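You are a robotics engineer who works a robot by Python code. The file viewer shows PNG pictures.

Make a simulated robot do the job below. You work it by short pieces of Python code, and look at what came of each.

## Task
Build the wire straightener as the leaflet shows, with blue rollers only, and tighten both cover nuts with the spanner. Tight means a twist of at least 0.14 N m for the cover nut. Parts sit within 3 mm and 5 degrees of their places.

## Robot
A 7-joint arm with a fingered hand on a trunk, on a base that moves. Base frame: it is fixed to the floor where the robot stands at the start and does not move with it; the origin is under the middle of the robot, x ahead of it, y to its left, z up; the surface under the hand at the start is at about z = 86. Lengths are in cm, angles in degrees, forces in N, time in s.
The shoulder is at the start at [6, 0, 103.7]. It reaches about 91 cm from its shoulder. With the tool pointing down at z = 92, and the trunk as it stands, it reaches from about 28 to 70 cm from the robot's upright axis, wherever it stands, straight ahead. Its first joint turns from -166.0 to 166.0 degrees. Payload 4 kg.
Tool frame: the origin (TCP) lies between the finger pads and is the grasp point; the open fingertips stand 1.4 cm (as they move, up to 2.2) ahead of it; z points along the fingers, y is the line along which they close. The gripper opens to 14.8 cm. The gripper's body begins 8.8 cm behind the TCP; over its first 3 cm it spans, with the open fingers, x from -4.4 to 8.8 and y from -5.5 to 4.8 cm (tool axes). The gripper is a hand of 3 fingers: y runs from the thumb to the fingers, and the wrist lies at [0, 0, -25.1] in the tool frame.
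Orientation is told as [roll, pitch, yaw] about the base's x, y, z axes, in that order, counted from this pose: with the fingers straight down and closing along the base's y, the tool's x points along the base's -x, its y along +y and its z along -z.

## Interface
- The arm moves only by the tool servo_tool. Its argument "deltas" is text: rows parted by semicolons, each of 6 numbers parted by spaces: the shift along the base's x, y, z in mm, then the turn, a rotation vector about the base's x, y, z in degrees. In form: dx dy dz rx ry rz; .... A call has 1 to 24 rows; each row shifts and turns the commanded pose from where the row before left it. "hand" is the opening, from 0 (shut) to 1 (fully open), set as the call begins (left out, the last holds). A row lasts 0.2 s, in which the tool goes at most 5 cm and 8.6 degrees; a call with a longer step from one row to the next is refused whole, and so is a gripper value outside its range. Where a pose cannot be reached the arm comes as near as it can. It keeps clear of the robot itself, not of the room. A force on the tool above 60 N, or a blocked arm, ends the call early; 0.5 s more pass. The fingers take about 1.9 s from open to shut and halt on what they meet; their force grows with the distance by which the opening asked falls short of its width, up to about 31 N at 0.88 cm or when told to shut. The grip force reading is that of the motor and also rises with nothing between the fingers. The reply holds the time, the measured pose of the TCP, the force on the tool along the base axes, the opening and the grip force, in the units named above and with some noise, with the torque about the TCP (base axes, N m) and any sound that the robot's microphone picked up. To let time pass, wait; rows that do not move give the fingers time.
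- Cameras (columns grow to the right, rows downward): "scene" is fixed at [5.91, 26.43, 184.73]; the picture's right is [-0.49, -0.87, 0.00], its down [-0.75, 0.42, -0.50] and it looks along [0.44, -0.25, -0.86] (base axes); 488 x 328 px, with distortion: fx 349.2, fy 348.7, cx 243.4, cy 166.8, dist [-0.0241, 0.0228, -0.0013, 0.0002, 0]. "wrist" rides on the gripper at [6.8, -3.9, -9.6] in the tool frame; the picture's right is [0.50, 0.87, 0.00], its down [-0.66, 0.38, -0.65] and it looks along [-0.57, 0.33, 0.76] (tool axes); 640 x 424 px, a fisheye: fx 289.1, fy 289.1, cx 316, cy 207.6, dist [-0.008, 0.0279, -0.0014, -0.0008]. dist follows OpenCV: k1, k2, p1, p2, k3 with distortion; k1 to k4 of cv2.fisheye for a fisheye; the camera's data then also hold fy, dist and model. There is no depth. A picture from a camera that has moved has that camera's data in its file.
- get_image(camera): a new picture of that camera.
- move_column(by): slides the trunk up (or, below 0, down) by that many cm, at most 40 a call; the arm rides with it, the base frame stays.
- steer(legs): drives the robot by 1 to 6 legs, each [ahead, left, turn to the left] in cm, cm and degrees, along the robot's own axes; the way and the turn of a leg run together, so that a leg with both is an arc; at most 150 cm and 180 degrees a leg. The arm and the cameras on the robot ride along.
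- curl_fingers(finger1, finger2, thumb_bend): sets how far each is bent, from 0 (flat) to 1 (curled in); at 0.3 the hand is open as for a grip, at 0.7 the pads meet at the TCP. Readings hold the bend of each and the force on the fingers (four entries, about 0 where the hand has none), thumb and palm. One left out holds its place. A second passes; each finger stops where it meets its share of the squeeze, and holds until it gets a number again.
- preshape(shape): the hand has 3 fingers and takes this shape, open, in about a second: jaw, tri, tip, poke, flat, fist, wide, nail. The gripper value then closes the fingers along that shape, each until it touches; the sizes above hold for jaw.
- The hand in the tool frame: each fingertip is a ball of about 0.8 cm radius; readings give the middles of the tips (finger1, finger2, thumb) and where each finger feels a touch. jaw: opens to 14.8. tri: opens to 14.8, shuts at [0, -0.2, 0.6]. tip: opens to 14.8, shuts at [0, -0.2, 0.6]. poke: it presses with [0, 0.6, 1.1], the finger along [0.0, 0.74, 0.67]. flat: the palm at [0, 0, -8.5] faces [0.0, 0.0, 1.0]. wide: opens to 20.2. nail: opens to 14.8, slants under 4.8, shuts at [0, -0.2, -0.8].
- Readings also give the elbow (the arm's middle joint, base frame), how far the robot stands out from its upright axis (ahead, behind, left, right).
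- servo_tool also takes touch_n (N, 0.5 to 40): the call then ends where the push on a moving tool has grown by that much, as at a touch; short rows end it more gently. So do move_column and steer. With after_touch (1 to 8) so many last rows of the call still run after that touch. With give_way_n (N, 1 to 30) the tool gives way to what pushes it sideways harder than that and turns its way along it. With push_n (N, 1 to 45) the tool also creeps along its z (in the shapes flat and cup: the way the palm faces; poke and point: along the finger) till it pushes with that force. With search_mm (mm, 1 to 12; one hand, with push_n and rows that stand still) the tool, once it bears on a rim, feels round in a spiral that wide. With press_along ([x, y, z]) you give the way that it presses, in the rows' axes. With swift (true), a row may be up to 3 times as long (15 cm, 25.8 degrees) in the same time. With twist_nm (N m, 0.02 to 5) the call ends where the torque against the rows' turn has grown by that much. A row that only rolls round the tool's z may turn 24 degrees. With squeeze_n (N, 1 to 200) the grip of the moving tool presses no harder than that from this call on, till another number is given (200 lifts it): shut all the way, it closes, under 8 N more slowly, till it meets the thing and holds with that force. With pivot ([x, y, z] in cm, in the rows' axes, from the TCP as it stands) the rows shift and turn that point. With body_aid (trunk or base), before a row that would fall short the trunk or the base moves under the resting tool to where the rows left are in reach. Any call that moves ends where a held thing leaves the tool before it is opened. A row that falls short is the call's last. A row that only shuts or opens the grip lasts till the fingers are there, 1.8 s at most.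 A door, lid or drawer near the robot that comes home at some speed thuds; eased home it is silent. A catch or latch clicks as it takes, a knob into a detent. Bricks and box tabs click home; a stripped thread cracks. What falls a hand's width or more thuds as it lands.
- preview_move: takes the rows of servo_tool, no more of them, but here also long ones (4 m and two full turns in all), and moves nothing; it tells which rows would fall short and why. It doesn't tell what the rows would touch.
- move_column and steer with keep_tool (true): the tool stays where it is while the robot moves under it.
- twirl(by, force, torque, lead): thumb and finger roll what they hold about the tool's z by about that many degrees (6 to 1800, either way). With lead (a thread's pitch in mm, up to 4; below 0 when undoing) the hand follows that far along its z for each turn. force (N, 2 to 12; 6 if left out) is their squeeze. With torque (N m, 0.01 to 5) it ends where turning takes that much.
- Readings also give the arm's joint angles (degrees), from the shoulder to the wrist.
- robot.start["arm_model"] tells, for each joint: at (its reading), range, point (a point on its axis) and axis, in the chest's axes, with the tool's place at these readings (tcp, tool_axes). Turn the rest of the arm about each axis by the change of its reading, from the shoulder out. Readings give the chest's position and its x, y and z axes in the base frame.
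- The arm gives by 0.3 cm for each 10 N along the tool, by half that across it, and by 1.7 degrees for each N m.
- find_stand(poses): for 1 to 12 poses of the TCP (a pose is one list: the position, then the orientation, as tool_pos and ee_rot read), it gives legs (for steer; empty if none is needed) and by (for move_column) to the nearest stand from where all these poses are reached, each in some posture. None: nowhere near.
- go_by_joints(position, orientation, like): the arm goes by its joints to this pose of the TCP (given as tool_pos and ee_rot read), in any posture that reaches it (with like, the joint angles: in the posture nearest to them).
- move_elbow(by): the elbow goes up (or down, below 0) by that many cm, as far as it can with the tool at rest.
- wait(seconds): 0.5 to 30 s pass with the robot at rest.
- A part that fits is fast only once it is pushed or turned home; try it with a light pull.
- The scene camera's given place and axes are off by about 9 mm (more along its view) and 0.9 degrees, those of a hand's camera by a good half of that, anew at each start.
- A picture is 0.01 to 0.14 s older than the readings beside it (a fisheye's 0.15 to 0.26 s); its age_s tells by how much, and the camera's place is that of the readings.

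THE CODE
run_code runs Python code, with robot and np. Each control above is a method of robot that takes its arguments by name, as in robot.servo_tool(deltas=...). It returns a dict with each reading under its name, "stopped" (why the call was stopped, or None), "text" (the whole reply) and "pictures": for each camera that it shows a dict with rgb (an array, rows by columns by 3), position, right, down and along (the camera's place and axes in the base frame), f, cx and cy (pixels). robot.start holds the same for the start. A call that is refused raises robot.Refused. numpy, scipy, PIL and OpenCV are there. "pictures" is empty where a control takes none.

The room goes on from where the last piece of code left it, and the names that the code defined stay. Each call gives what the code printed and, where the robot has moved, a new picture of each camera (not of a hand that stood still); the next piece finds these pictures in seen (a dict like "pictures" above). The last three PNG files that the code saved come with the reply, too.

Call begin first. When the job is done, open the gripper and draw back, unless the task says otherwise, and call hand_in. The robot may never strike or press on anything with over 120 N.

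Request:
begin()

```text
The code runs in /workdir/runs/start0.
t: 0.0
tool_pos: [28.32, -19.56, 112.71]
ee_rot: [0.0, 0.0, -0.1]
force: [0.3, -0.2, 1.1]
ft_torque: [-0.01, -0.03, 0.01]
finger_gap: 14.82
gripper_force: 0.0
shape: jaw
bend: [0.3, 0.3, 0.3]
finger forces: [0.1, 0.0, 0.0, 0.0, 0.1, 0.0]
fingertips: [[7.04, 4.07, 0.59], [-7.14, 4.09, 0.52], [0.01, -8.2, 0.62]]
joint angles: [-35.5, -25.6, -54.1, 106.8, -20.5, 89.0, -105.4]
elbow: [-2.46, -9.78, 134.78]
trunk travel left (down, up): [-47.2, 11.8]
robot x, y, heading: [0.02, -0.09, -0.0]
stands out: [36.6, 28.5, 31.6, 28.6]
chest position: [0.03, -0.0, 103.64]
chest axes: [[1.0, 0.0, 0.0], [0.0, 1.0, 0.0], [0.0, 0.0, 1.0]]
at 0 s; pictures: scene, wrist
```

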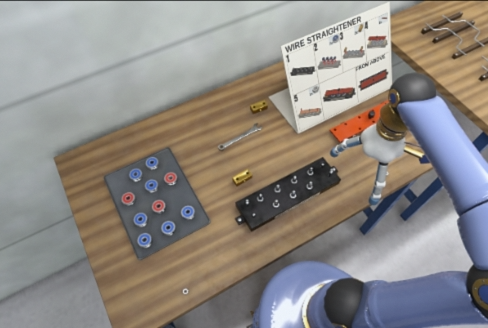

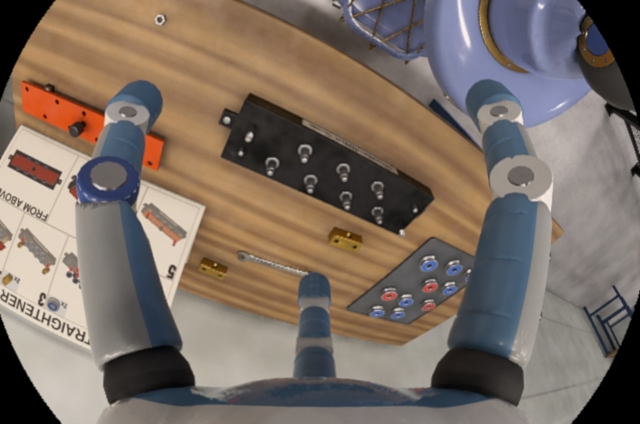

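```python
import numpy as np, cv2, json
from PIL import Image
s=robot.start
for k,v in s.items():
    if k!='pictures': print(k,':',v)
for c,p in s['pictures'].items():
    print(c,{k:v for k,v in p.items() if k!='rgb'})
def save(im,name,scale=1,box=None):
    if box is not None:
        im=im[box[1]:box[3],box[0]:box[2]]
    im=cv2.resize(im,None,fx=scale,fy=scale,interpolation=cv2.INTER_CUBIC)
    Image.fromarray(im).save(name)
save(s['pictures']['scene']['rgb'],'a.png',3)
save(s['pictures']['wrist']['rgb'],'b.png',2.5)
```

```text
stopped : None
text : t: 0.0
tool_pos: [28.32, -19.56, 112.71]
ee_rot: [0.0, 0.0, -0.1]
force: [0.3, -0.2, 1.1]
ft_torque: [-0.01, -0.03, 0.01]
finger_gap: 14.82
gripper_force: 0.0
shape: jaw
bend: [0.3, 0.3, 0.3]
finger forces: [0.1, 0.0, 0.0, 0.0, 0.1, 0.0]
fingertips: [[7.04, 4.07, 0.59], [-7.14, 4.09, 0.52], [0.01, -8.2, 0.62]]
joint angles: [-35.5, -25.6, -54.1, 106.8, -20.5, 89.0, -105.4]
elbow: [-2.46, -9.78, 134.78]
trunk travel left (down, up): [-47.2, 11.8]
robot x, y, heading: [0.02, -0.09, -0.0]
stands out: [36.6, 28.5, 31.6, 28.6]
chest position: [0.03, -0.0, 103.64]
chest axes: [[1.0, 0.0, 0.0], [0.0, 1.0, 0.0], [0.0, 0.0, 1.0]]
t : 0.0
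tool_pos : [28.32, -19.56, 112.71]
ee_rot : [0.0, 0.0, -0.1]
force : [0.3, -0.2, 1.1]
ft_torque : [-0.01, -0.03, 0.01]
finger_gap : 14.82
gripper_force : 0.0
shape : jaw
bend : [0.3, 0.3, 0.3]
finger forces : [0.1, 0.0, 0.0, 0.0, 0.1, 0.0]
fingertips : [[7.04, 4.07, 0.59], [-7.14, 4.09, 0.52], [0.01, -8.2, 0.62]]
joint angles : [-35.5, -25.6, -54.1, 106.8, -20.5, 89.0, -105.4]
elbow : [-2.46, -9.78, 134.78]
trunk travel left (down, up) : [-47.2, 11.8]
robot x, y, heading : [0.02, -0.09, -0.0]
stands out : [36.6, 28.5, 31.6, 28.6]
chest position : [0.03, -0.0, 103.64]
chest axes : [[1.0, 0.0, 0.0], [0.0, 1.0, 0.0], [0.0, 0.0, 1.0]]
arm_model : {'at': [-35.52, -25.62, -54.13, 106.77, -20.51, 89.0, -105.37], 'range': [[-164.0, 164.0], [-84.0, 118.0], [-147.0, 147.0], [2.0, 147.0], [-164.0, 164.0], [-115.0, 115.0], [-172.0, 172.0]], 'point': [[6.0, 0.0, -16.17], [6.0, 0.0, 0.02], [2.45, -2.54, 9.13], [-2.55, -9.74, 31.3], [7.15, -13.74, 34.53], [28.35, -19.56, 34.15], [28.35, -19.56, 27.15]], 'axis': [[0.0, 0.0, -1.0], [-0.581, 0.8139, 0.0], [-0.3518, -0.2512, 0.9017], [0.2542, 0.9015, 0.3503], [0.9641, -0.265, -0.0176], [0.2651, 0.9642, 0.0001], [-0.0001, 0.0001, -1.0]], 'slides': [False, False, False, False, False, False, False], 'tcp': [28.35, -19.56, 9.08], 'tool_axes': [[-1.0, 0.0001, 0.0001], [0.0001, 1.0, 0.0001], [-0.0001, 0.0001, -1.0]]}
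scene {'position': array([  5.91,  26.43, 184.73]), 'right': array([-0.4896, -0.872 ,  0.    ]), 'down': array([-0.7542,  0.4235, -0.5018]), 'along': array([ 0.4376, -0.2457, -0.865 ]), 'f': 349.2, 'cx': 243.4, 'cy': 166.8, 'fy': 348.7, 'dist': array([-0.0241,  0.0228, -0.0013,  0.0002,  0.    ]), 'model': 'radial', 'age_s': 0.054}
wrist {'position': array([ 21.64, -23.57, 122.19]), 'right': array([-0.4997,  0.8662,  0.002 ]), 'down': array([0.6561, 0.377 , 0.6538]), 'along': array([ 0.5656,  0.3279, -0.7567]), 'f': 289.1, 'cx': 316.0, 'cy': 207.6, 'fy': 289.1, 'dist': array([-0.008 ,  0.0279, -0.0014, -0.0008]), 'model': 'fisheye', 'age_s': 0.184}
at 0 s; pictures: a.png, b.png
```

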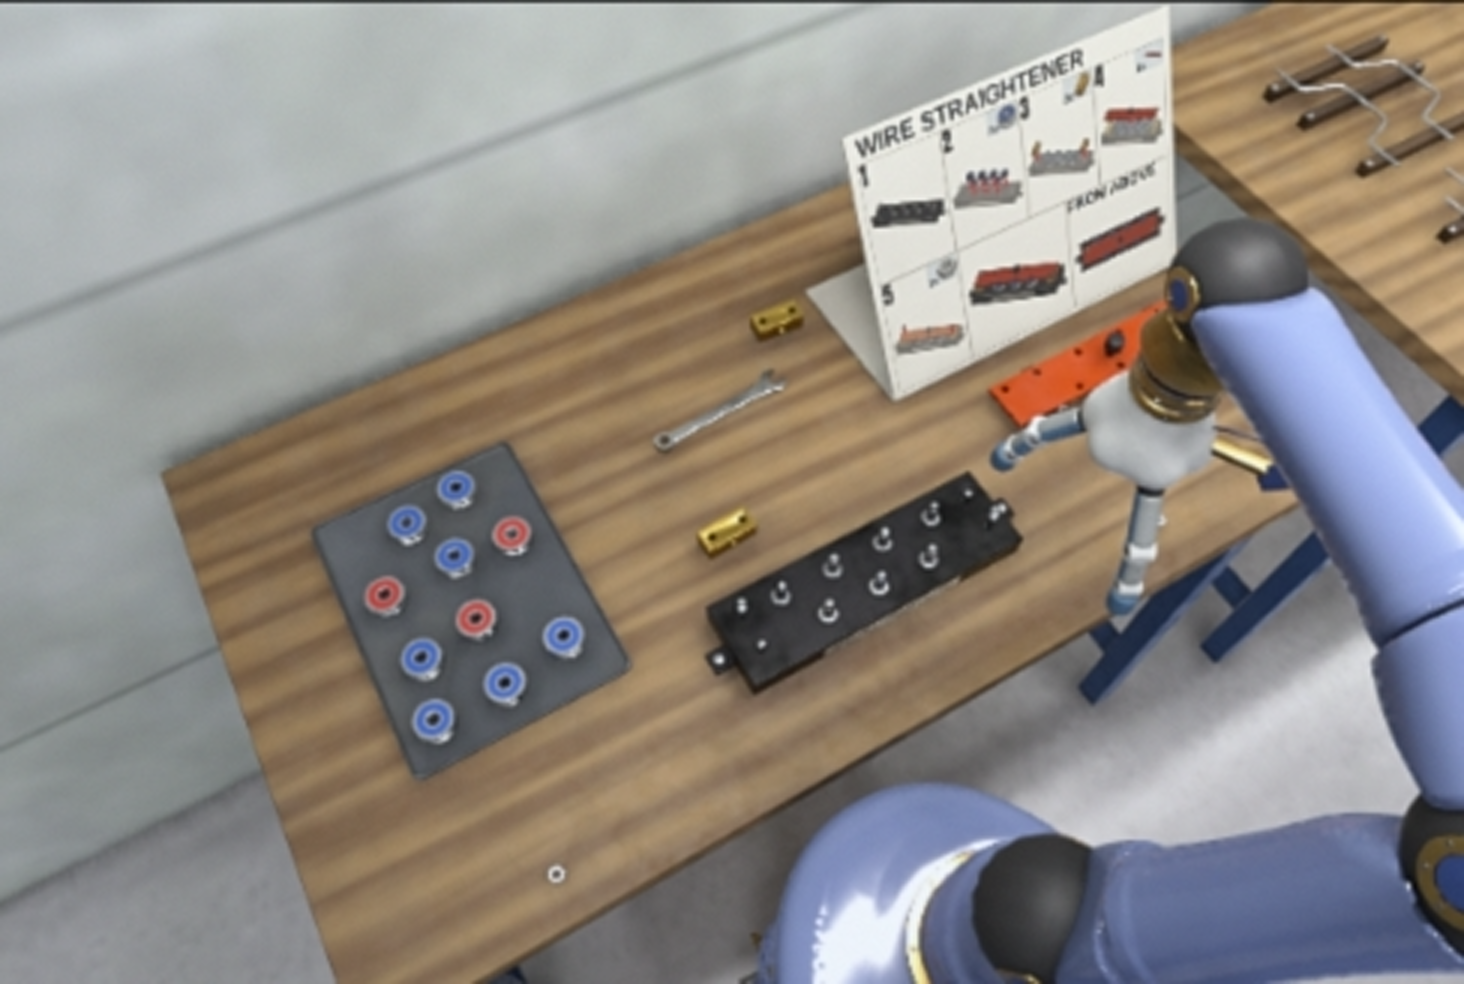

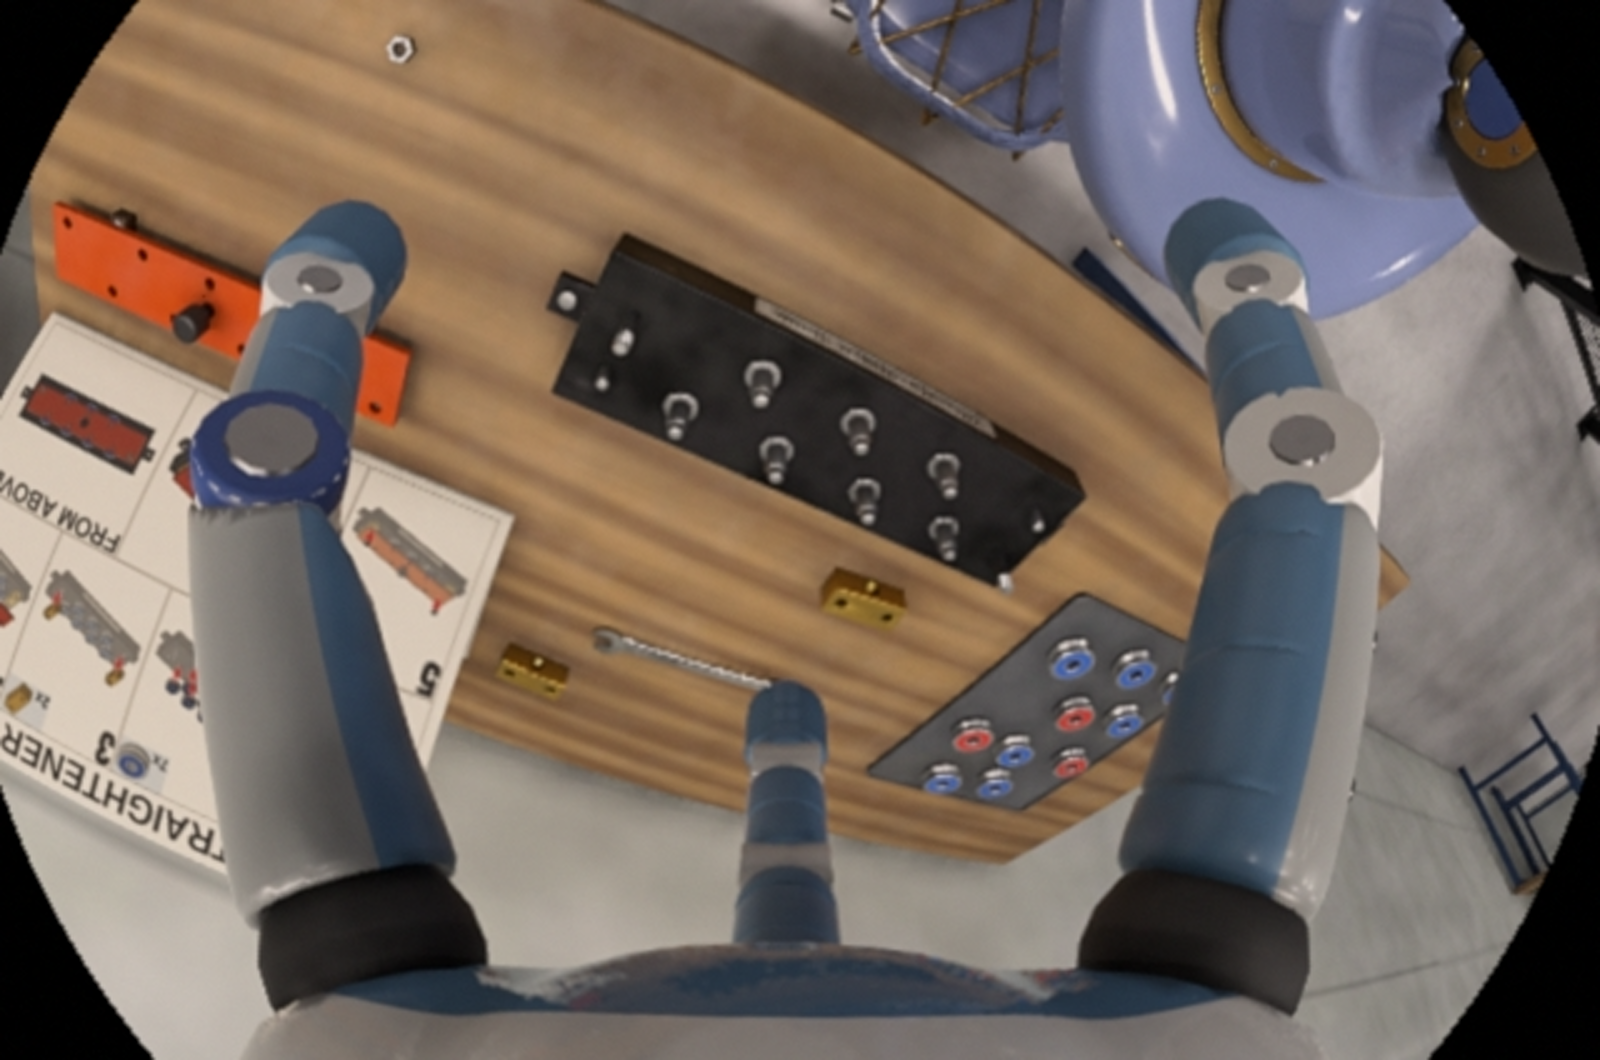

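```python
from scipy.spatial.transform import Rotation as Rot
import time
np.set_printoptions(precision=3,suppress=True,linewidth=160)
def camR(p): return np.array([p['right'],p['down'],p['along']],float)  # rows
def camK(p): return np.array([[p['f'],0,p['cx']],[0,p.get('fy',p['f']),p['cy']],[0,0,1.]])
def proj(p,X):
    X=np.atleast_2d(np.array(X,float)); c=(X-p['position'])@camR(p).T
    if p['model']=='fisheye':
        r=np.hypot(c[:,0],c[:,1]); th=np.arctan2(r,c[:,2]); k=p['dist']
        td=th*(1+k[0]*th**2+k[1]*th**4+k[2]*th**6+k[3]*th**8)
        s=td/np.maximum(r,1e-9)
        return np.c_[p['f']*c[:,0]*s+p['cx'],p['fy']*c[:,1]*s+p['cy']]
    uv,_=cv2.projectPoints(c.reshape(-1,1,3),np.zeros(3),np.zeros(3),camK(p),np.array(p['dist'],float))
    return uv.reshape(-1,2)
def rays(p,uv):
    uv=np.atleast_2d(np.array(uv,float))
    if p['model']=='fisheye':
        x=(uv[:,0]-p['cx'])/p['f']; y=(uv[:,1]-p['cy'])/p['fy']; td=np.hypot(x,y); th=td.copy(); k=p['dist']
        for i in range(10):
            th=th-(th*(1+k[0]*th**2+k[1]*th**4+k[2]*th**6+k[3]*th**8)-td)/(1+3*k[0]*th**2+5*k[1]*th**4+7*k[2]*th**6+9*k[3]*th**8)
        s=np.sin(th)/np.maximum(td,1e-9)
        c=np.c_[x*s,y*s,np.cos(th)]
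    else:
        n=cv2.undistortPoints(uv.reshape(-1,1,2),camK(p),np.array(p['dist'],float)).reshape(-1,2)
        c=np.c_[n,np.ones(len(n))]; c/=np.linalg.norm(c,axis=1)[:,None]
    return c@camR(p)
def onz(p,uv,z):
    d=rays(p,uv); t=(z-p['position'][2])/d[:,2]
    return p['position']+d*t[:,None]
sc=s['pictures']['scene']; wr=s['pictures']['wrist']
pts={'nut1':(556,874),'guideA':(727,533),'guideB':(777,320),'ring':(663,440),'open':(772,380),'baseL':(718,660),'baseFL':(755,692),'baseFR':(1022,542),'coverL':(1005,420),'knob':(1115,343),'leafL':(893,398),'leafR':(1172,268),'r1':(456,487),'r7':(433,720),'r5':(563,636),'tblc':(163,472)}
for k,v in pts.items(): print(k,onz(sc,np.array(v)/3,86)[0])
pts={'nut2':(400,48),'guideA':(865,597),'guideB':(535,670),'open':(607,640),'ear':(567,298),'knob':(195,320),'cov1':(57,204),'cov2':(410,352),'leafL':(515,515),'leafR':(52,315)}
for k,v in pts.items(): print(k,onz(wr,np.array(v)/2.5,86)[0])
```

```text
nut1 [29.408 31.335 86.   ]
guideA [52.502  0.663 86.   ]
guideB [ 75.131 -18.936  86.   ]
ring [66.439  1.133 86.   ]
open [ 67.656 -13.836  86.   ]
baseL [40.312  8.517 86.   ]
baseFL [35.585  6.966 86.   ]
baseFR [ 36.127 -26.233  86.   ]
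coverL [ 49.751 -34.174  86.   ]
knob [ 52.301 -52.445  86.   ]
leafL [ 58.587 -24.724  86.   ]
leafR [ 58.119 -66.5    86.   ]
r1 [72.094 23.846 86.   ]
r7 [48.421 35.766 86.   ]
r5 [50.269 20.982 86.   ]
tblc [89.905 51.66  86.   ]
nut2 [ 31.443 -40.351  86.   ]
guideA [52.513  0.691 86.   ]
guideB [ 74.695 -18.414  86.   ]
open [ 67.123 -14.209  86.   ]
ear [ 40.871 -26.586  86.   ]
knob [ 53.294 -51.314  86.   ]
cov1 [ 49.002 -65.257  86.   ]
cov2 [ 48.577 -34.61   86.   ]
leafL [ 57.853 -24.568  86.   ]
leafR [ 58.873 -66.688  86.   ]
at 0 s; pictures: none, as the robot has not moved
```

```python
R0=np.diag([-1.,1,-1])
def Rof(rpy): return Rot.from_euler('xyz',rpy,degrees=True).as_matrix()@R0
def rpyof(R): return Rot.from_matrix(R@R0.T).as_euler('xyz',degrees=True)
last=dict(robot.start)
def upd(r):
    global last
    if 'tool_pos' in r: last=r
    return r
def P(): return np.array(last['tool_pos'],float)
def RR(): return Rof(last['ee_rot'])
def brief(r=None):
    r=r or last
    print('t',r['t'],'pos',r['tool_pos'],'rot',r['ee_rot'],'F',r['force'],'T',r['ft_torque'],'gap',r['finger_gap'],'gf',r['gripper_force'],'stop',r['stopped'], {k:v for k,v in r.items() if 'sound' in k or 'heard' in k})
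def rows2s(rows): return '; '.join(' '.join('%.3f'%x for x in r) for r in rows)
def servo(rows,**kw):
    return upd(robot.servo_tool(deltas=rows2s(rows),**kw))
def plan(pos,R=None,step=3.5,astep=7):
    d=np.array(pos,float)-P()
    rv=np.zeros(3) if R is None else Rot.from_matrix(R@RR().T).as_rotvec(degrees=True)
    n=int(max(1,np.ceil(np.linalg.norm(d)/step),np.ceil(np.linalg.norm(rv)/astep)))
    return [list(d*10/n)+list(rv/n)]*n
def move(pos,rpy=None,step=3.5,astep=7,R=None,quiet=False,**kw):
    if rpy is not None: R=Rof(rpy)
    rows=plan(pos,R,step,astep)
    for i in range(0,len(rows),24):
        r=servo(rows[i:i+24],**kw)
        if r['stopped']: break
    if not quiet: brief(r)
    return r
def prev(pos,rpy=None,R=None):
    if rpy is not None: R=Rof(rpy)
    rows=plan(pos,R,10,20)
    print(robot.preview_move(deltas=rows2s(rows))['text'])
def pic(c='wrist'):
    r=robot.get_image(camera=c); upd(r)
    return r['pictures'][c]
Rl=Rot.from_euler('y',-25,degrees=True).as_matrix()@Rof([0,0,-30])
print(rpyof(Rl))
prev([44,-45,112],R=Rl)
```

```text
[ 13.124 -21.469 -32.499]
every row is in reach
fingertips at the last pose, as now bent (base frame): [[40.6, -37.9, 109.7], [51.7, -45.0, 114.9], [40.6, -52.1, 109.7]]
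at 0 s; pictures: scene, wrist
```

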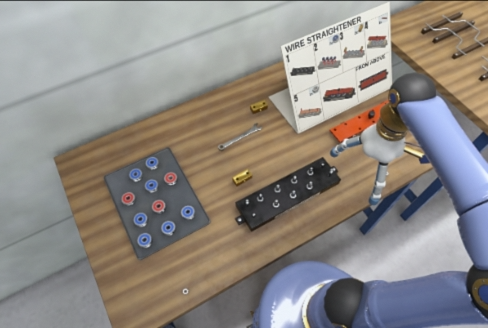

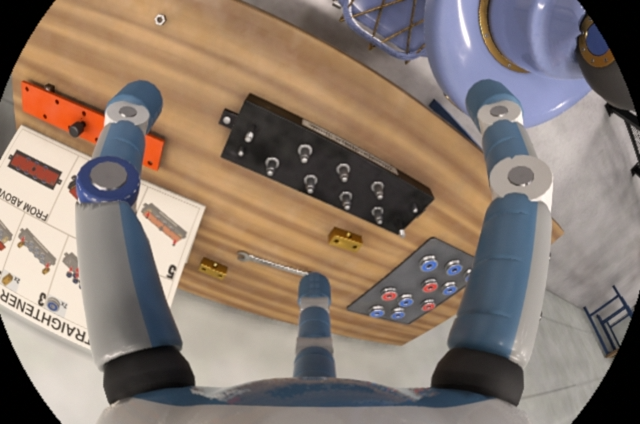

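```python
move([44,-45,112],R=Rl)
p=pic()
def rect(p,center,ux,uy,w,h,ppc=40):
    # orthographic resample of plane
    center=np.array(center,float);ux=np.array(ux,float);uy=np.array(uy,float)
    W=int(w*ppc);H=int(h*ppc)
    a,b=np.meshgrid((np.arange(W)-W/2)/ppc,(np.arange(H)-H/2)/ppc)
    X=center+a.reshape(-1,1)*ux+b.reshape(-1,1)*uy
    uv=proj(p,X).astype(np.float32).reshape(H,W,2)
    return cv2.remap(p['rgb'],uv[...,0],uv[...,1],cv2.INTER_CUBIC)
save(p['rgb'][::-1,::-1].copy(),'a.png',2.5)
```

```text
t 2.3 pos [43.91, -45.24, 111.97] rot [12.8, -21.1, -32.4] F [0.3, 0.7, -0.2] T [0.01, -0.02, 0.01] gap 14.82 gf 0.2 stop None {}
at 2 s; pictures: scene, wrist, a.png
```

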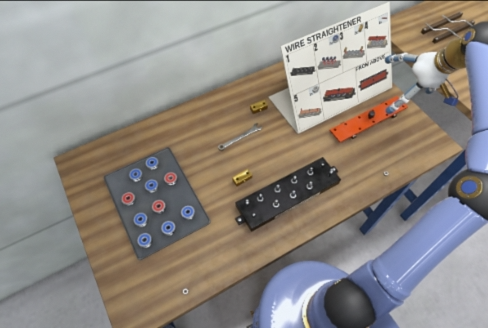

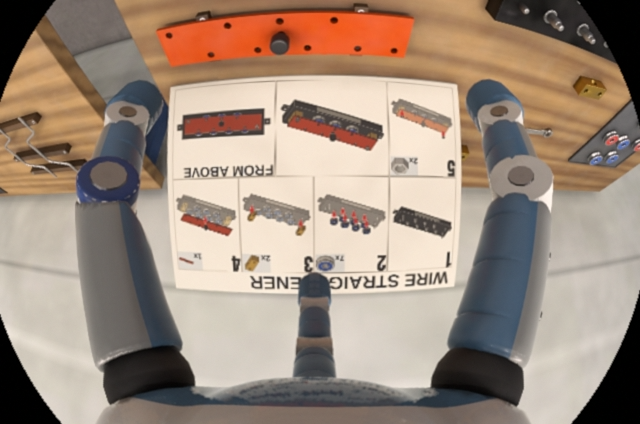

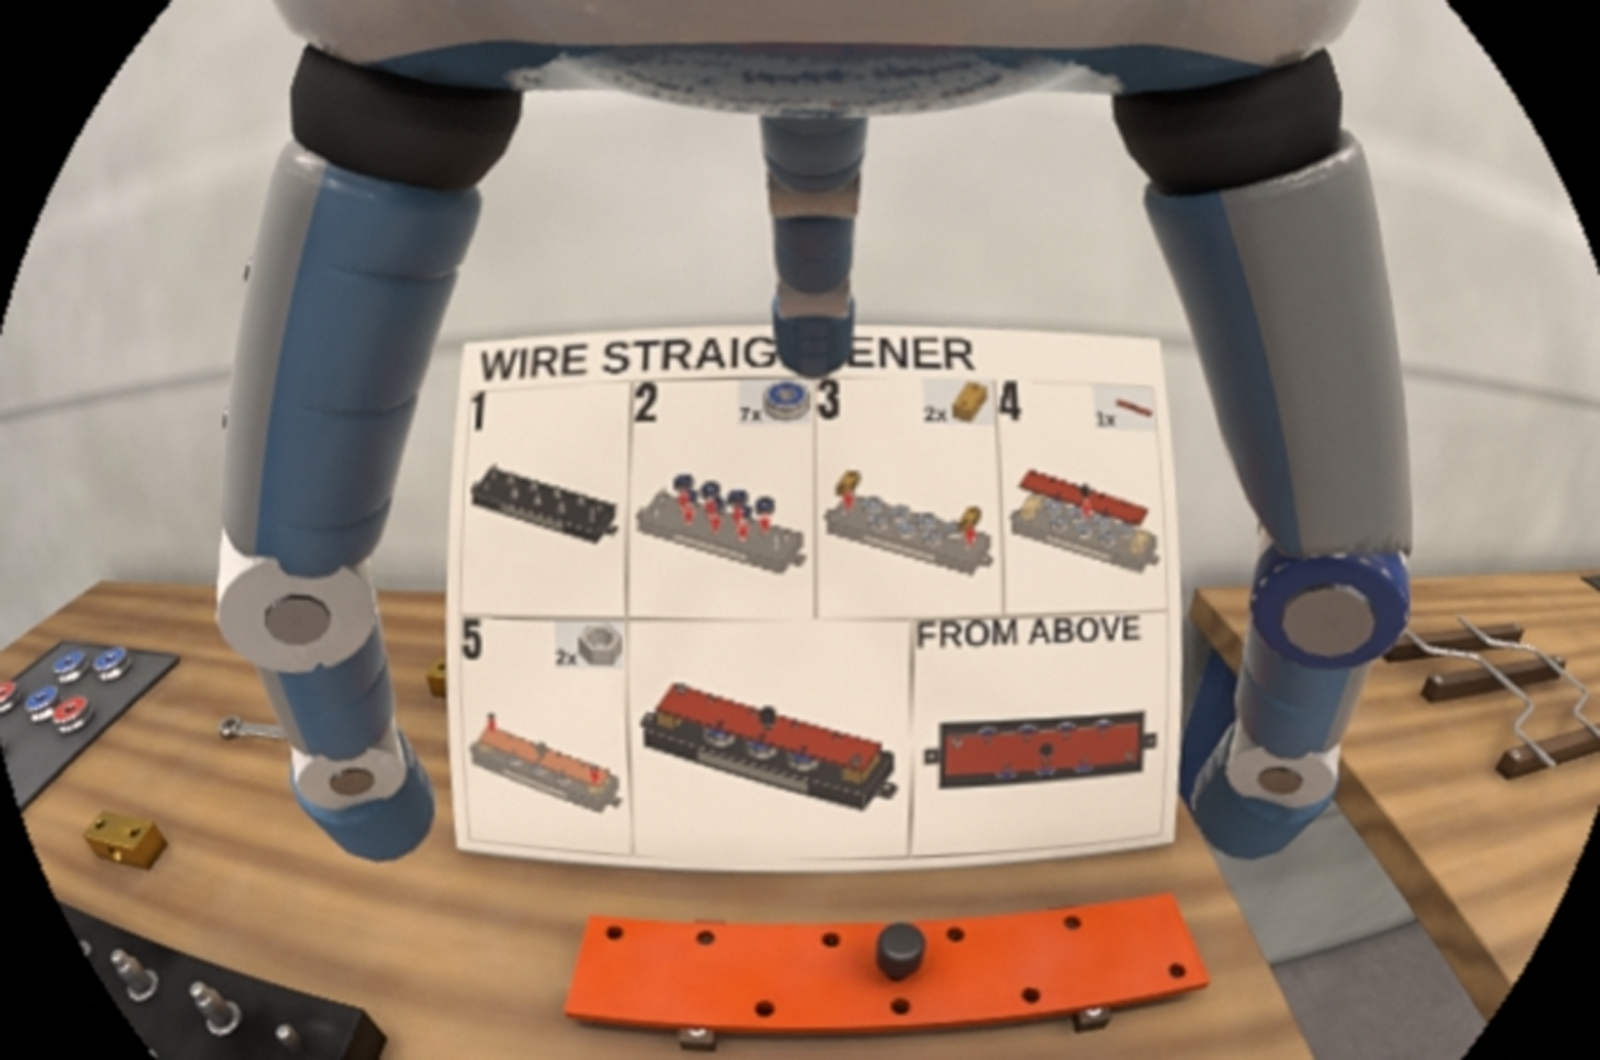

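```python
def tri(obs):
    A=np.zeros((3,3));b=np.zeros(3)
    for p_,uv in obs:
        d=rays(p_,uv)[0]; M=np.eye(3)-np.outer(d,d); A+=M; b+=M@p_['position']
    X=np.linalg.solve(A,b)
    return X,[np.round(proj(p_,X)[0]-np.array(uv),1).tolist() for p_,uv in obs]
def fl(u,v,sc_=2.5): return (639-((u+.5)/sc_-.5),423-((v+.5)/sc_-.5))
p1=p
print(tri([(sc,(845/3,135/3)),(p1,fl(463,343))]))
print(tri([(sc,(1168/3,7/3)),(p1,fl(1161,339))]))
print(tri([(sc,(893/3,398/3)),(p1,fl(457,850))]))
```

```text
(array([ 73.606, -24.642, 112.243]), [[-0.4, 1.2], [-1.4, 2.0]])
(array([ 73.813, -66.994, 112.373]), [[-0.5, 0.3], [-0.9, 0.4]])
(array([ 58.536, -24.755,  85.8  ]), [[0.1, 0.4], [-0.4, 0.9]])
at 2 s; pictures: none, as the robot has not moved
```

```python
nL=np.array([-0.866,0,0.5]); cL=np.array([66.1,-45.8,99.1]); upL=np.array([0.5,0,0.866])
Rl2=Rot.from_euler('y',-55,degrees=True).as_matrix()@Rof([0,0,-30])
tips=np.array(last['fingertips'])
def at_leaf(a,b,d=5): return cL+nL*d+np.array([0,-a,0])+upL*b
tgt=at_leaf(0,6)
print(tgt,[((tgt+Rl2@t)-cL)@nL for t in tips], (tgt+Rl2@np.array([6.8,-3.9,-9.6])), tgt+Rl2@np.array([0,0,-25]))
prev(tgt,R=Rl2)
```

```text
[ 64.77  -45.8   106.796] [np.float64(4.7659890590926555), np.float64(3.764735297114542), np.float64(4.740185657911502)] [ 52.41  -45.777 105.881] [ 44.291 -45.8   121.135]
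every row is in reach
fingertips at the last pose, as now bent (base frame): [[63.0, -38.5, 103.1], [70.0, -45.6, 113.2], [63.0, -52.7, 103.1]]
at 2 s; pictures: scene, wrist
```

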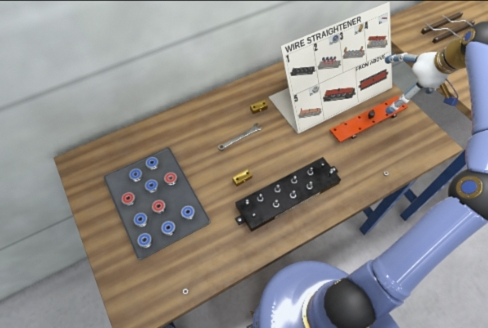

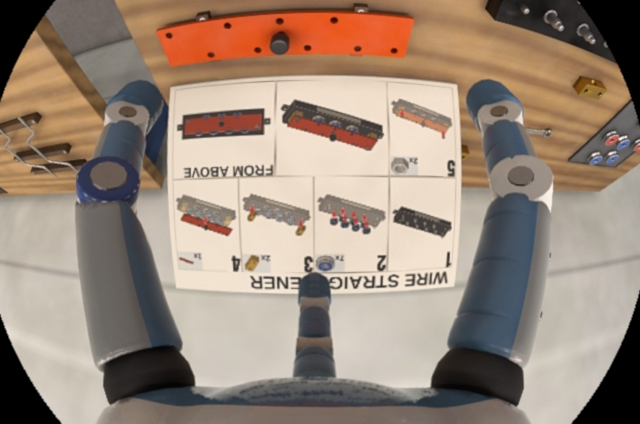

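```python
move(at_leaf(0,11,10),R=Rl2)
move(at_leaf(0,11,4.5),R=Rl2,step=2)
pa=pic()
move(at_leaf(0,0,4.5),R=Rl2,step=2)
pb=pic()
Image.fromarray(rect(pa,cL+upL*6,[0,-1,0],-upL,42,16,38)).save('a.png')
Image.fromarray(rect(pb,cL-upL*7,[0,-1,0],-upL,42,16,38)).save('b.png')
```

```text
t 4.1 pos [63.04, -45.55, 113.77] rot [35.7, -45.3, -45.3] F [0.2, 0.8, 0.0] T [-0.02, 0.02, 0.02] gap 14.82 gf 0.0 stop None {}
t 5.2 pos [67.53, -45.93, 110.62] rot [35.8, -45.3, -45.2] F [0.2, -0.4, 0.1] T [-0.01, 0.01, 0.03] gap 14.82 gf 0.1 stop None {}
t 6.8 pos [62.25, -45.8, 101.7] rot [35.6, -45.3, -45.4] F [-0.3, -0.2, -0.5] T [-0.02, 0.02, 0.01] gap 14.82 gf 0.1 stop None {}
at 7 s; pictures: scene, wrist, a.png, b.png
```

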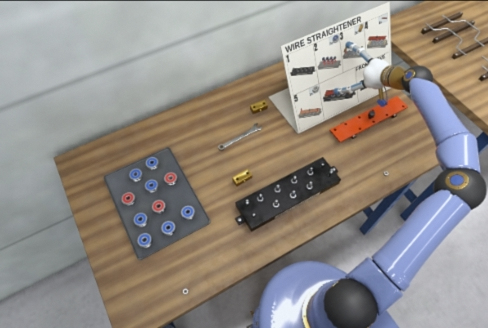

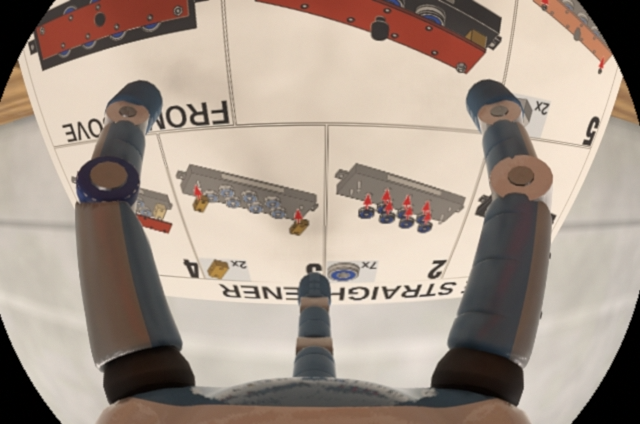

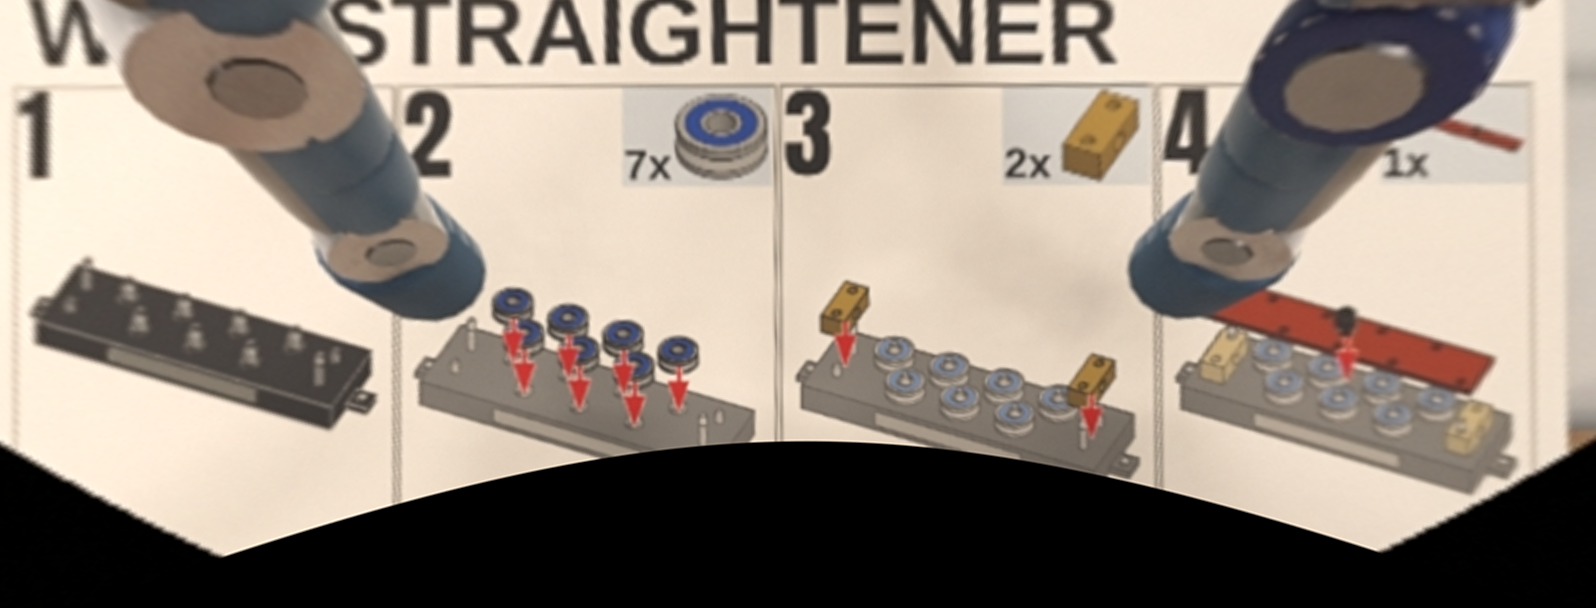

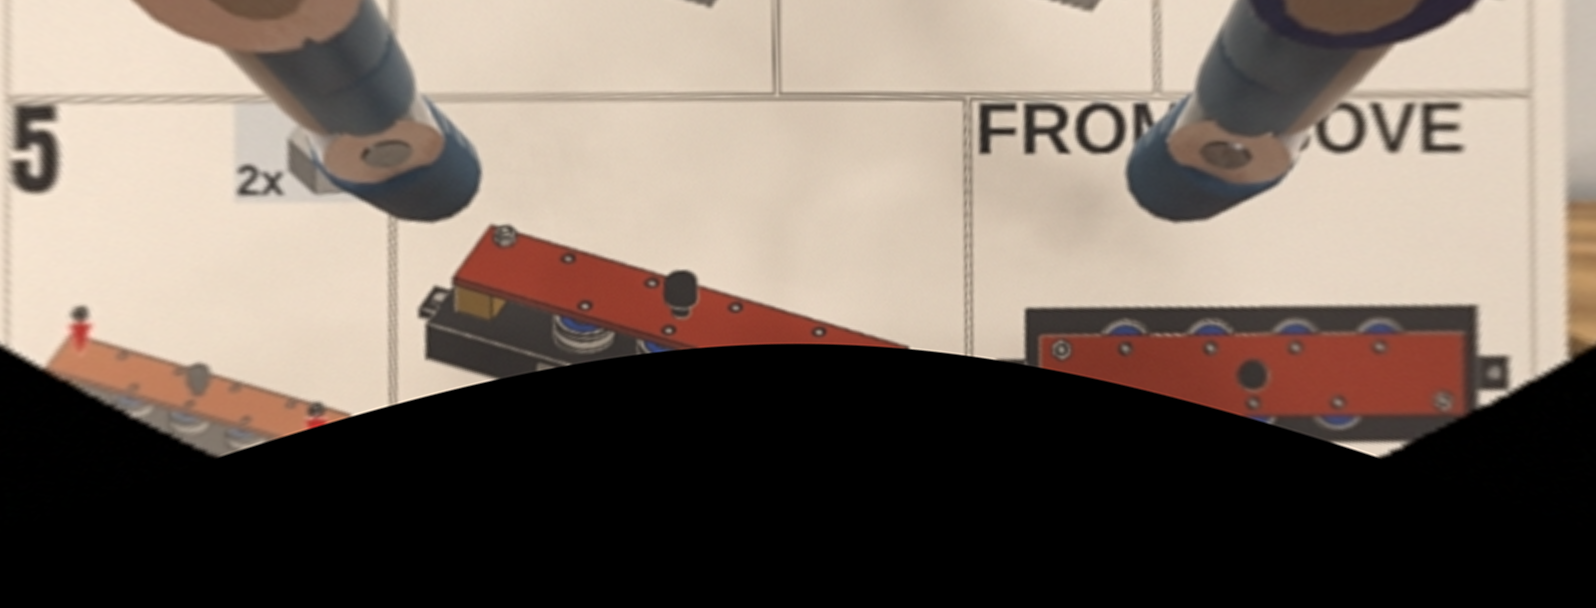

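```python
move(at_leaf(0,-3,6),R=Rl2,step=2)
pc=pic()
Image.fromarray(rect(pc,cL-upL*7,[0,-1,0],-upL,42,16,38)).save('a.png')
move([48,-45,110],R=Rl2)
move([44,-35,108],[0,0,-30])
move([46,-9,100],[0,0,-30])
p=pic()
save(p['rgb'][::-1,::-1].copy(),'b.png',2.5)
```

```text
t 7.7 pos [59.47, -45.75, 99.44] rot [35.6, -45.3, -45.4] F [-0.5, 0.1, -0.4] T [0.02, 0.0, 0.03] gap 14.82 gf 0.0 stop None {}
t 9.2 pos [47.95, -45.03, 110.06] rot [35.2, -44.9, -44.8] F [1.5, 0.1, -0.9] T [0.0, -0.01, -0.01] gap 14.82 gf 0.1 stop None {}
t 11.3 pos [44.11, -35.13, 107.78] rot [0.0, -0.3, -30.1] F [0.1, -0.4, 0.5] T [0.01, 0.03, 0.02] gap 14.82 gf 0.1 stop None {}
t 13.4 pos [46.21, -8.85, 100.08] rot [0.1, 0.1, -30.1] F [0.1, -0.2, -0.5] T [-0.01, 0.01, 0.04] gap 14.82 gf 0.1 stop None {}
at 13 s; pictures: scene, wrist, a.png, b.png
```

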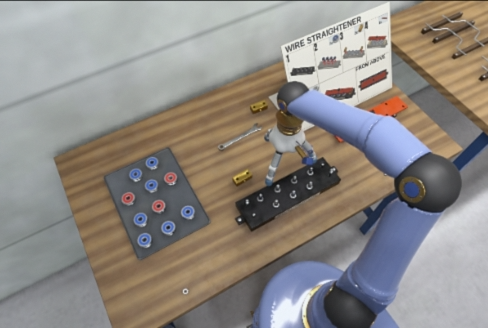

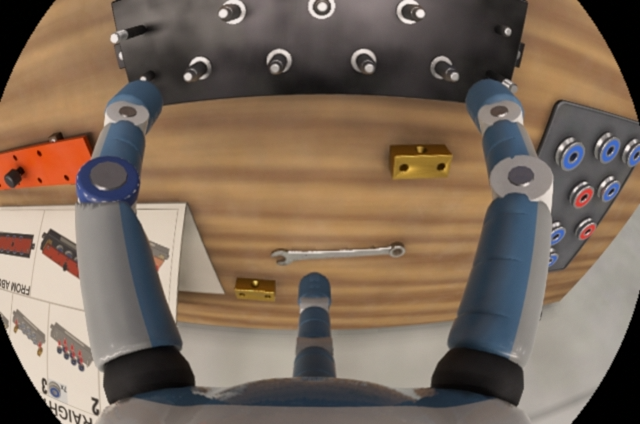

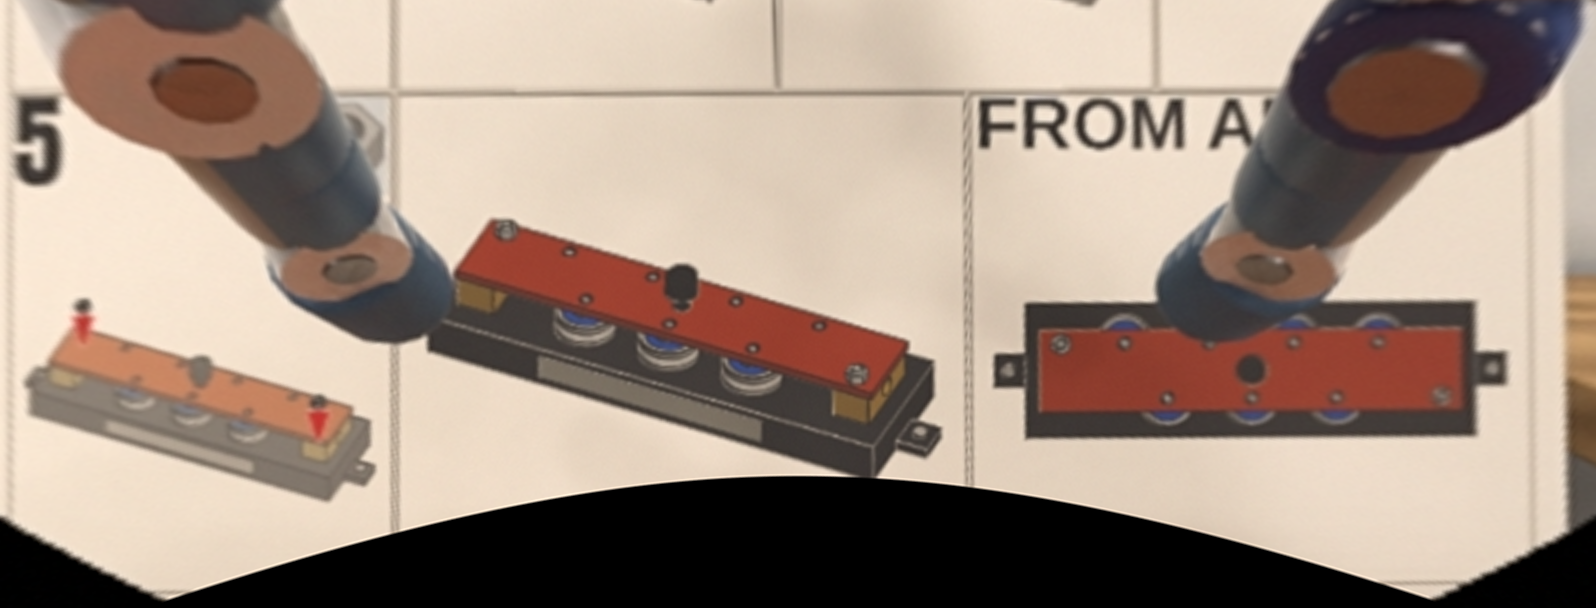

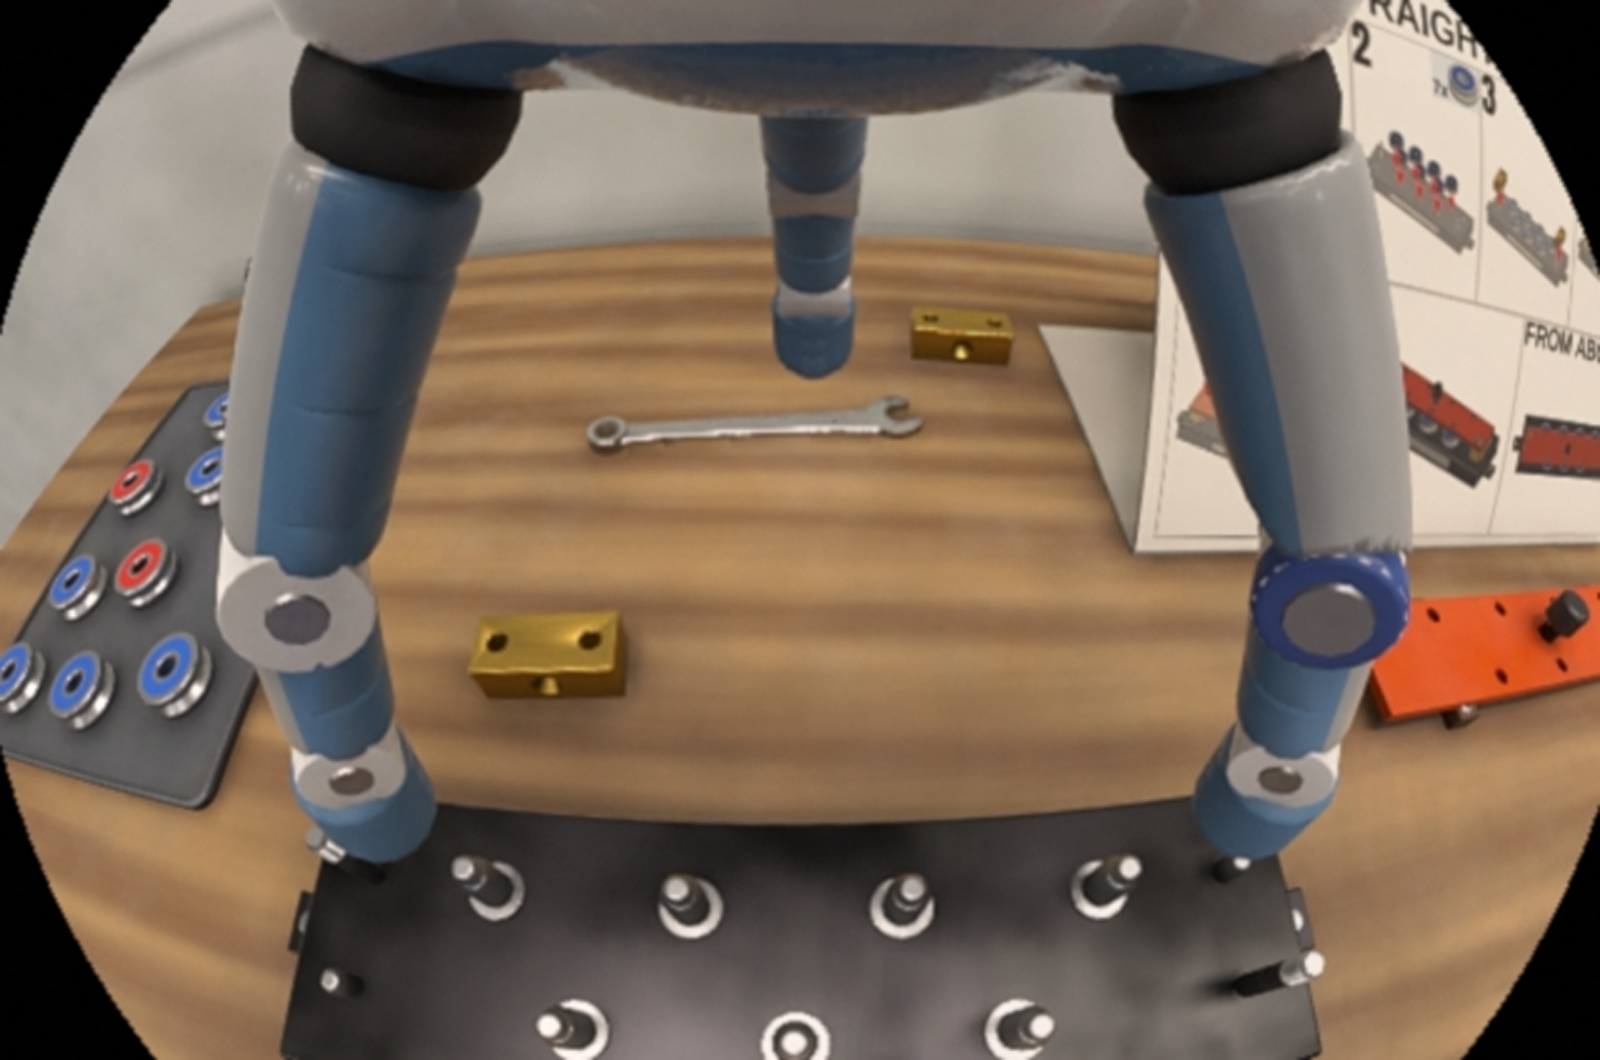

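```python
import datetime; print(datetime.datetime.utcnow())
def snap(w=0.6):
    if w: upd(robot.wait(seconds=w))
    r=robot.get_image(camera='wrist'); upd(r)
    p=r['pictures']['wrist']; p['tool_pos']=np.array(r['tool_pos']); p['ee_rot']=np.array(r['ee_rot']); p['tips']=np.array(r['fingertips']); p['joints']=r['joint angles']
    return p
V=[]
for pos,yaw in [([46,-9,100],-30),([38,-9,100],-30),([38,1,100],-30),([38,-19,100],-30),([41,-15,101],30),([41,-3,101],60),([41,-3,101],-75),([41,-12,101],-120)]:
    move(pos,[0,0,yaw],quiet=True); p=snap(); V.append(p); brief(); print(last['joint angles'])
def grid(ims,nc):
    ims=list(ims)
    while len(ims)%nc: ims.append(np.zeros_like(ims[0]))
    return np.vstack([np.hstack(ims[i:i+nc]) for i in range(0,len(ims),nc)])
Image.fromarray(grid([v['rgb'] for v in V[:4]],2)).save('a.png')
Image.fromarray(grid([v['rgb'] for v in V[4:]],2)).save('b.png')
```

```text
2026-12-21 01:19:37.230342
Traceback (most recent call last):
  File "code9", line 10, in <module>
    move(pos,[0,0,yaw],quiet=True); p=snap(); V.append(p); brief(); print(last['joint angles'])
                                      ~~~~^^
  File "code9", line 6, in snap
    p=r['pictures']['wrist']; p['tool_pos']=np.array(r['tool_pos']); p['ee_rot']=np.array(r['ee_rot']); p['tips']=np.array(r['fingertips']); p['joints']=r['joint angles']
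                                                     ~^^^^^^^^^^^^
KeyError: 'tool_pos'
at 14 s; pictures: scene, wrist
```

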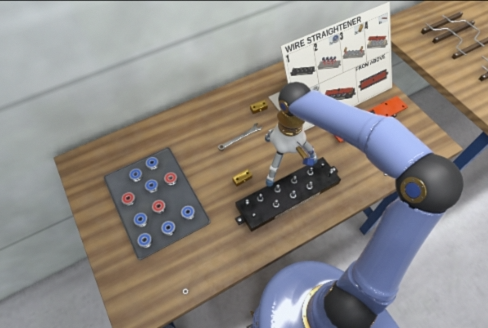

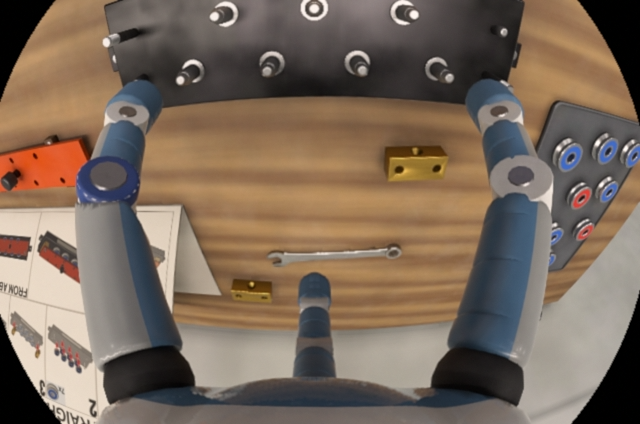

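```python
def snap(w=0.6):
    r0=upd(robot.wait(seconds=max(w,0.5)))
    r=robot.get_image(camera='wrist')
    p=r['pictures']['wrist']; p['tool_pos']=np.array(r0['tool_pos']); p['ee_rot']=np.array(r0['ee_rot']); p['tips']=np.array(r0['fingertips']); p['joints']=r0['joint angles']
    return p
for i in range(5):
    p=snap(); print(p['tool_pos'],p['ee_rot'],p['position'],p['along'],p['right'],p['joints'])
V=[]
for pos,yaw in [([46,-9,100],-30),([38,-9,100],-30),([38,1,100],-30),([38,-19,100],-30),([41,-15,101],30),([41,-3,101],60),([41,-3,101],-75),([41,-12,101],-120)]:
    move(pos,[0,0,yaw],quiet=True); p=snap(); V.append(p); brief(); print(last['joint angles'])
def grid(ims,nc):
    ims=list(ims)
    while len(ims)%nc: ims.append(np.zeros_like(ims[0]))
    return np.vstack([np.hstack(ims[i:i+nc]) for i in range(0,len(ims),nc)])
Image.fromarray(grid([v['rgb'] for v in V[:4]],2)).save('a.png')
Image.fromarray(grid([v['rgb'] for v in V[4:]],2)).save('b.png')
```

```text
[45.8  -9.02 99.95] [  0.3   0.2 -29.9] [ 38.2   -9.11 109.5 ] [ 0.655  0.002 -0.755] [0.001 1.    0.004] [-112.0, -24.2, -110.4, 104.5, -24.1, 68.4, -50.9]
[45.8  -9.02 99.95] [  0.3   0.2 -29.9] [ 38.2  -9.1 109.5] [ 0.655  0.002 -0.755] [0.001 1.    0.004] [-112.0, -24.2, -110.4, 104.5, -24.1, 68.4, -50.9]
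[45.8  -9.02 99.95] [  0.3   0.2 -29.9] [ 38.2   -9.11 109.5 ] [ 0.655  0.002 -0.755] [0.001 1.    0.004] [-112.0, -24.2, -110.4, 104.5, -24.1, 68.4, -50.9]
[45.8  -9.02 99.95] [  0.3   0.2 -29.9] [ 38.2   -9.11 109.5 ] [ 0.655  0.002 -0.755] [0.001 1.    0.004] [-112.0, -24.2, -110.4, 104.5, -24.1, 68.4, -50.9]
[45.8  -9.02 99.95] [  0.3   0.2 -29.9] [ 38.2  -9.1 109.5] [ 0.655  0.002 -0.755] [0.001 1.    0.004] [-112.0, -24.2, -110.4, 104.5, -24.1, 68.4, -50.9]
t 18.6 pos [46.02, -8.86, 100.11] rot [-0.3, 0.1, -30.0] F [-0.7, 0.3, -0.2] T [0.0, -0.05, 0.01] gap 14.82 gf 0.0 stop None {}
[-112.8, -24.4, -110.8, 104.0, -24.6, 69.0, -50.4]
t 20.4 pos [37.88, -9.1, 99.73] rot [0.0, -0.3, -30.1] F [-0.3, -0.2, -0.2] T [-0.01, 0.03, 0.0] gap 14.82 gf 0.0 stop None {}
[-84.6, 5.4, -103.5, 120.0, 5.8, 61.1, -81.8]
t 22.2 pos [38.06, 0.95, 99.94] rot [0.1, 0.0, -29.9] F [0.2, 0.0, 0.1] T [-0.01, 0.01, 0.0] gap 14.82 gf 0.3 stop None {}
[-96.1, 16.9, -105.1, 121.6, 18.3, 64.0, -77.8]
t 24.4 pos [37.98, -18.8, 100.13] rot [0.0, 0.1, -30.0] F [-0.2, -1.1, -1.1] T [-0.03, -0.02, -0.01] gap 14.82 gf 0.0 stop None {}
[-85.2, -15.0, -106.6, 111.9, -15.9, 64.7, -75.0]
t 27.3 pos [41.08, -15.1, 101.03] rot [0.1, 0.1, 30.3] F [-0.1, -0.7, -0.4] T [-0.02, 0.0, 0.0] gap 14.82 gf 0.1 stop None {}
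[-89.3, -27.0, -94.7, 108.8, -28.5, 71.4, -116.4]
t 29.3 pos [41.09, -3.09, 101.21] rot [-0.2, -0.1, 59.8] F [-1.1, 0.2, -0.5] T [-0.02, 0.01, 0.0] gap 14.82 gf 0.0 stop None {}
[-96.8, -27.1, -83.5, 114.8, -28.6, 70.6, -125.7]
t 34.3 pos [41.02, -2.99, 100.92] rot [0.1, 0.1, -75.1] F [0.0, -0.3, 0.3] T [0.03, 0.04, 0.0] gap 14.82 gf 0.0 stop None {}
[-106.0, -4.4, -108.3, 115.2, -4.4, 63.3, -15.4]
t 36.7 pos [41.02, -11.98, 100.93] rot [-0.3, -0.2, -119.6] F [0.0, -0.7, 0.5] T [-0.02, -0.03, -0.04] gap 14.82 gf 0.1 stop None {}
[-105.1, -9.2, -118.8, 111.1, -9.1, 65.0, 19.6]
at 37 s; pictures: scene, wrist, a.png, b.png
```

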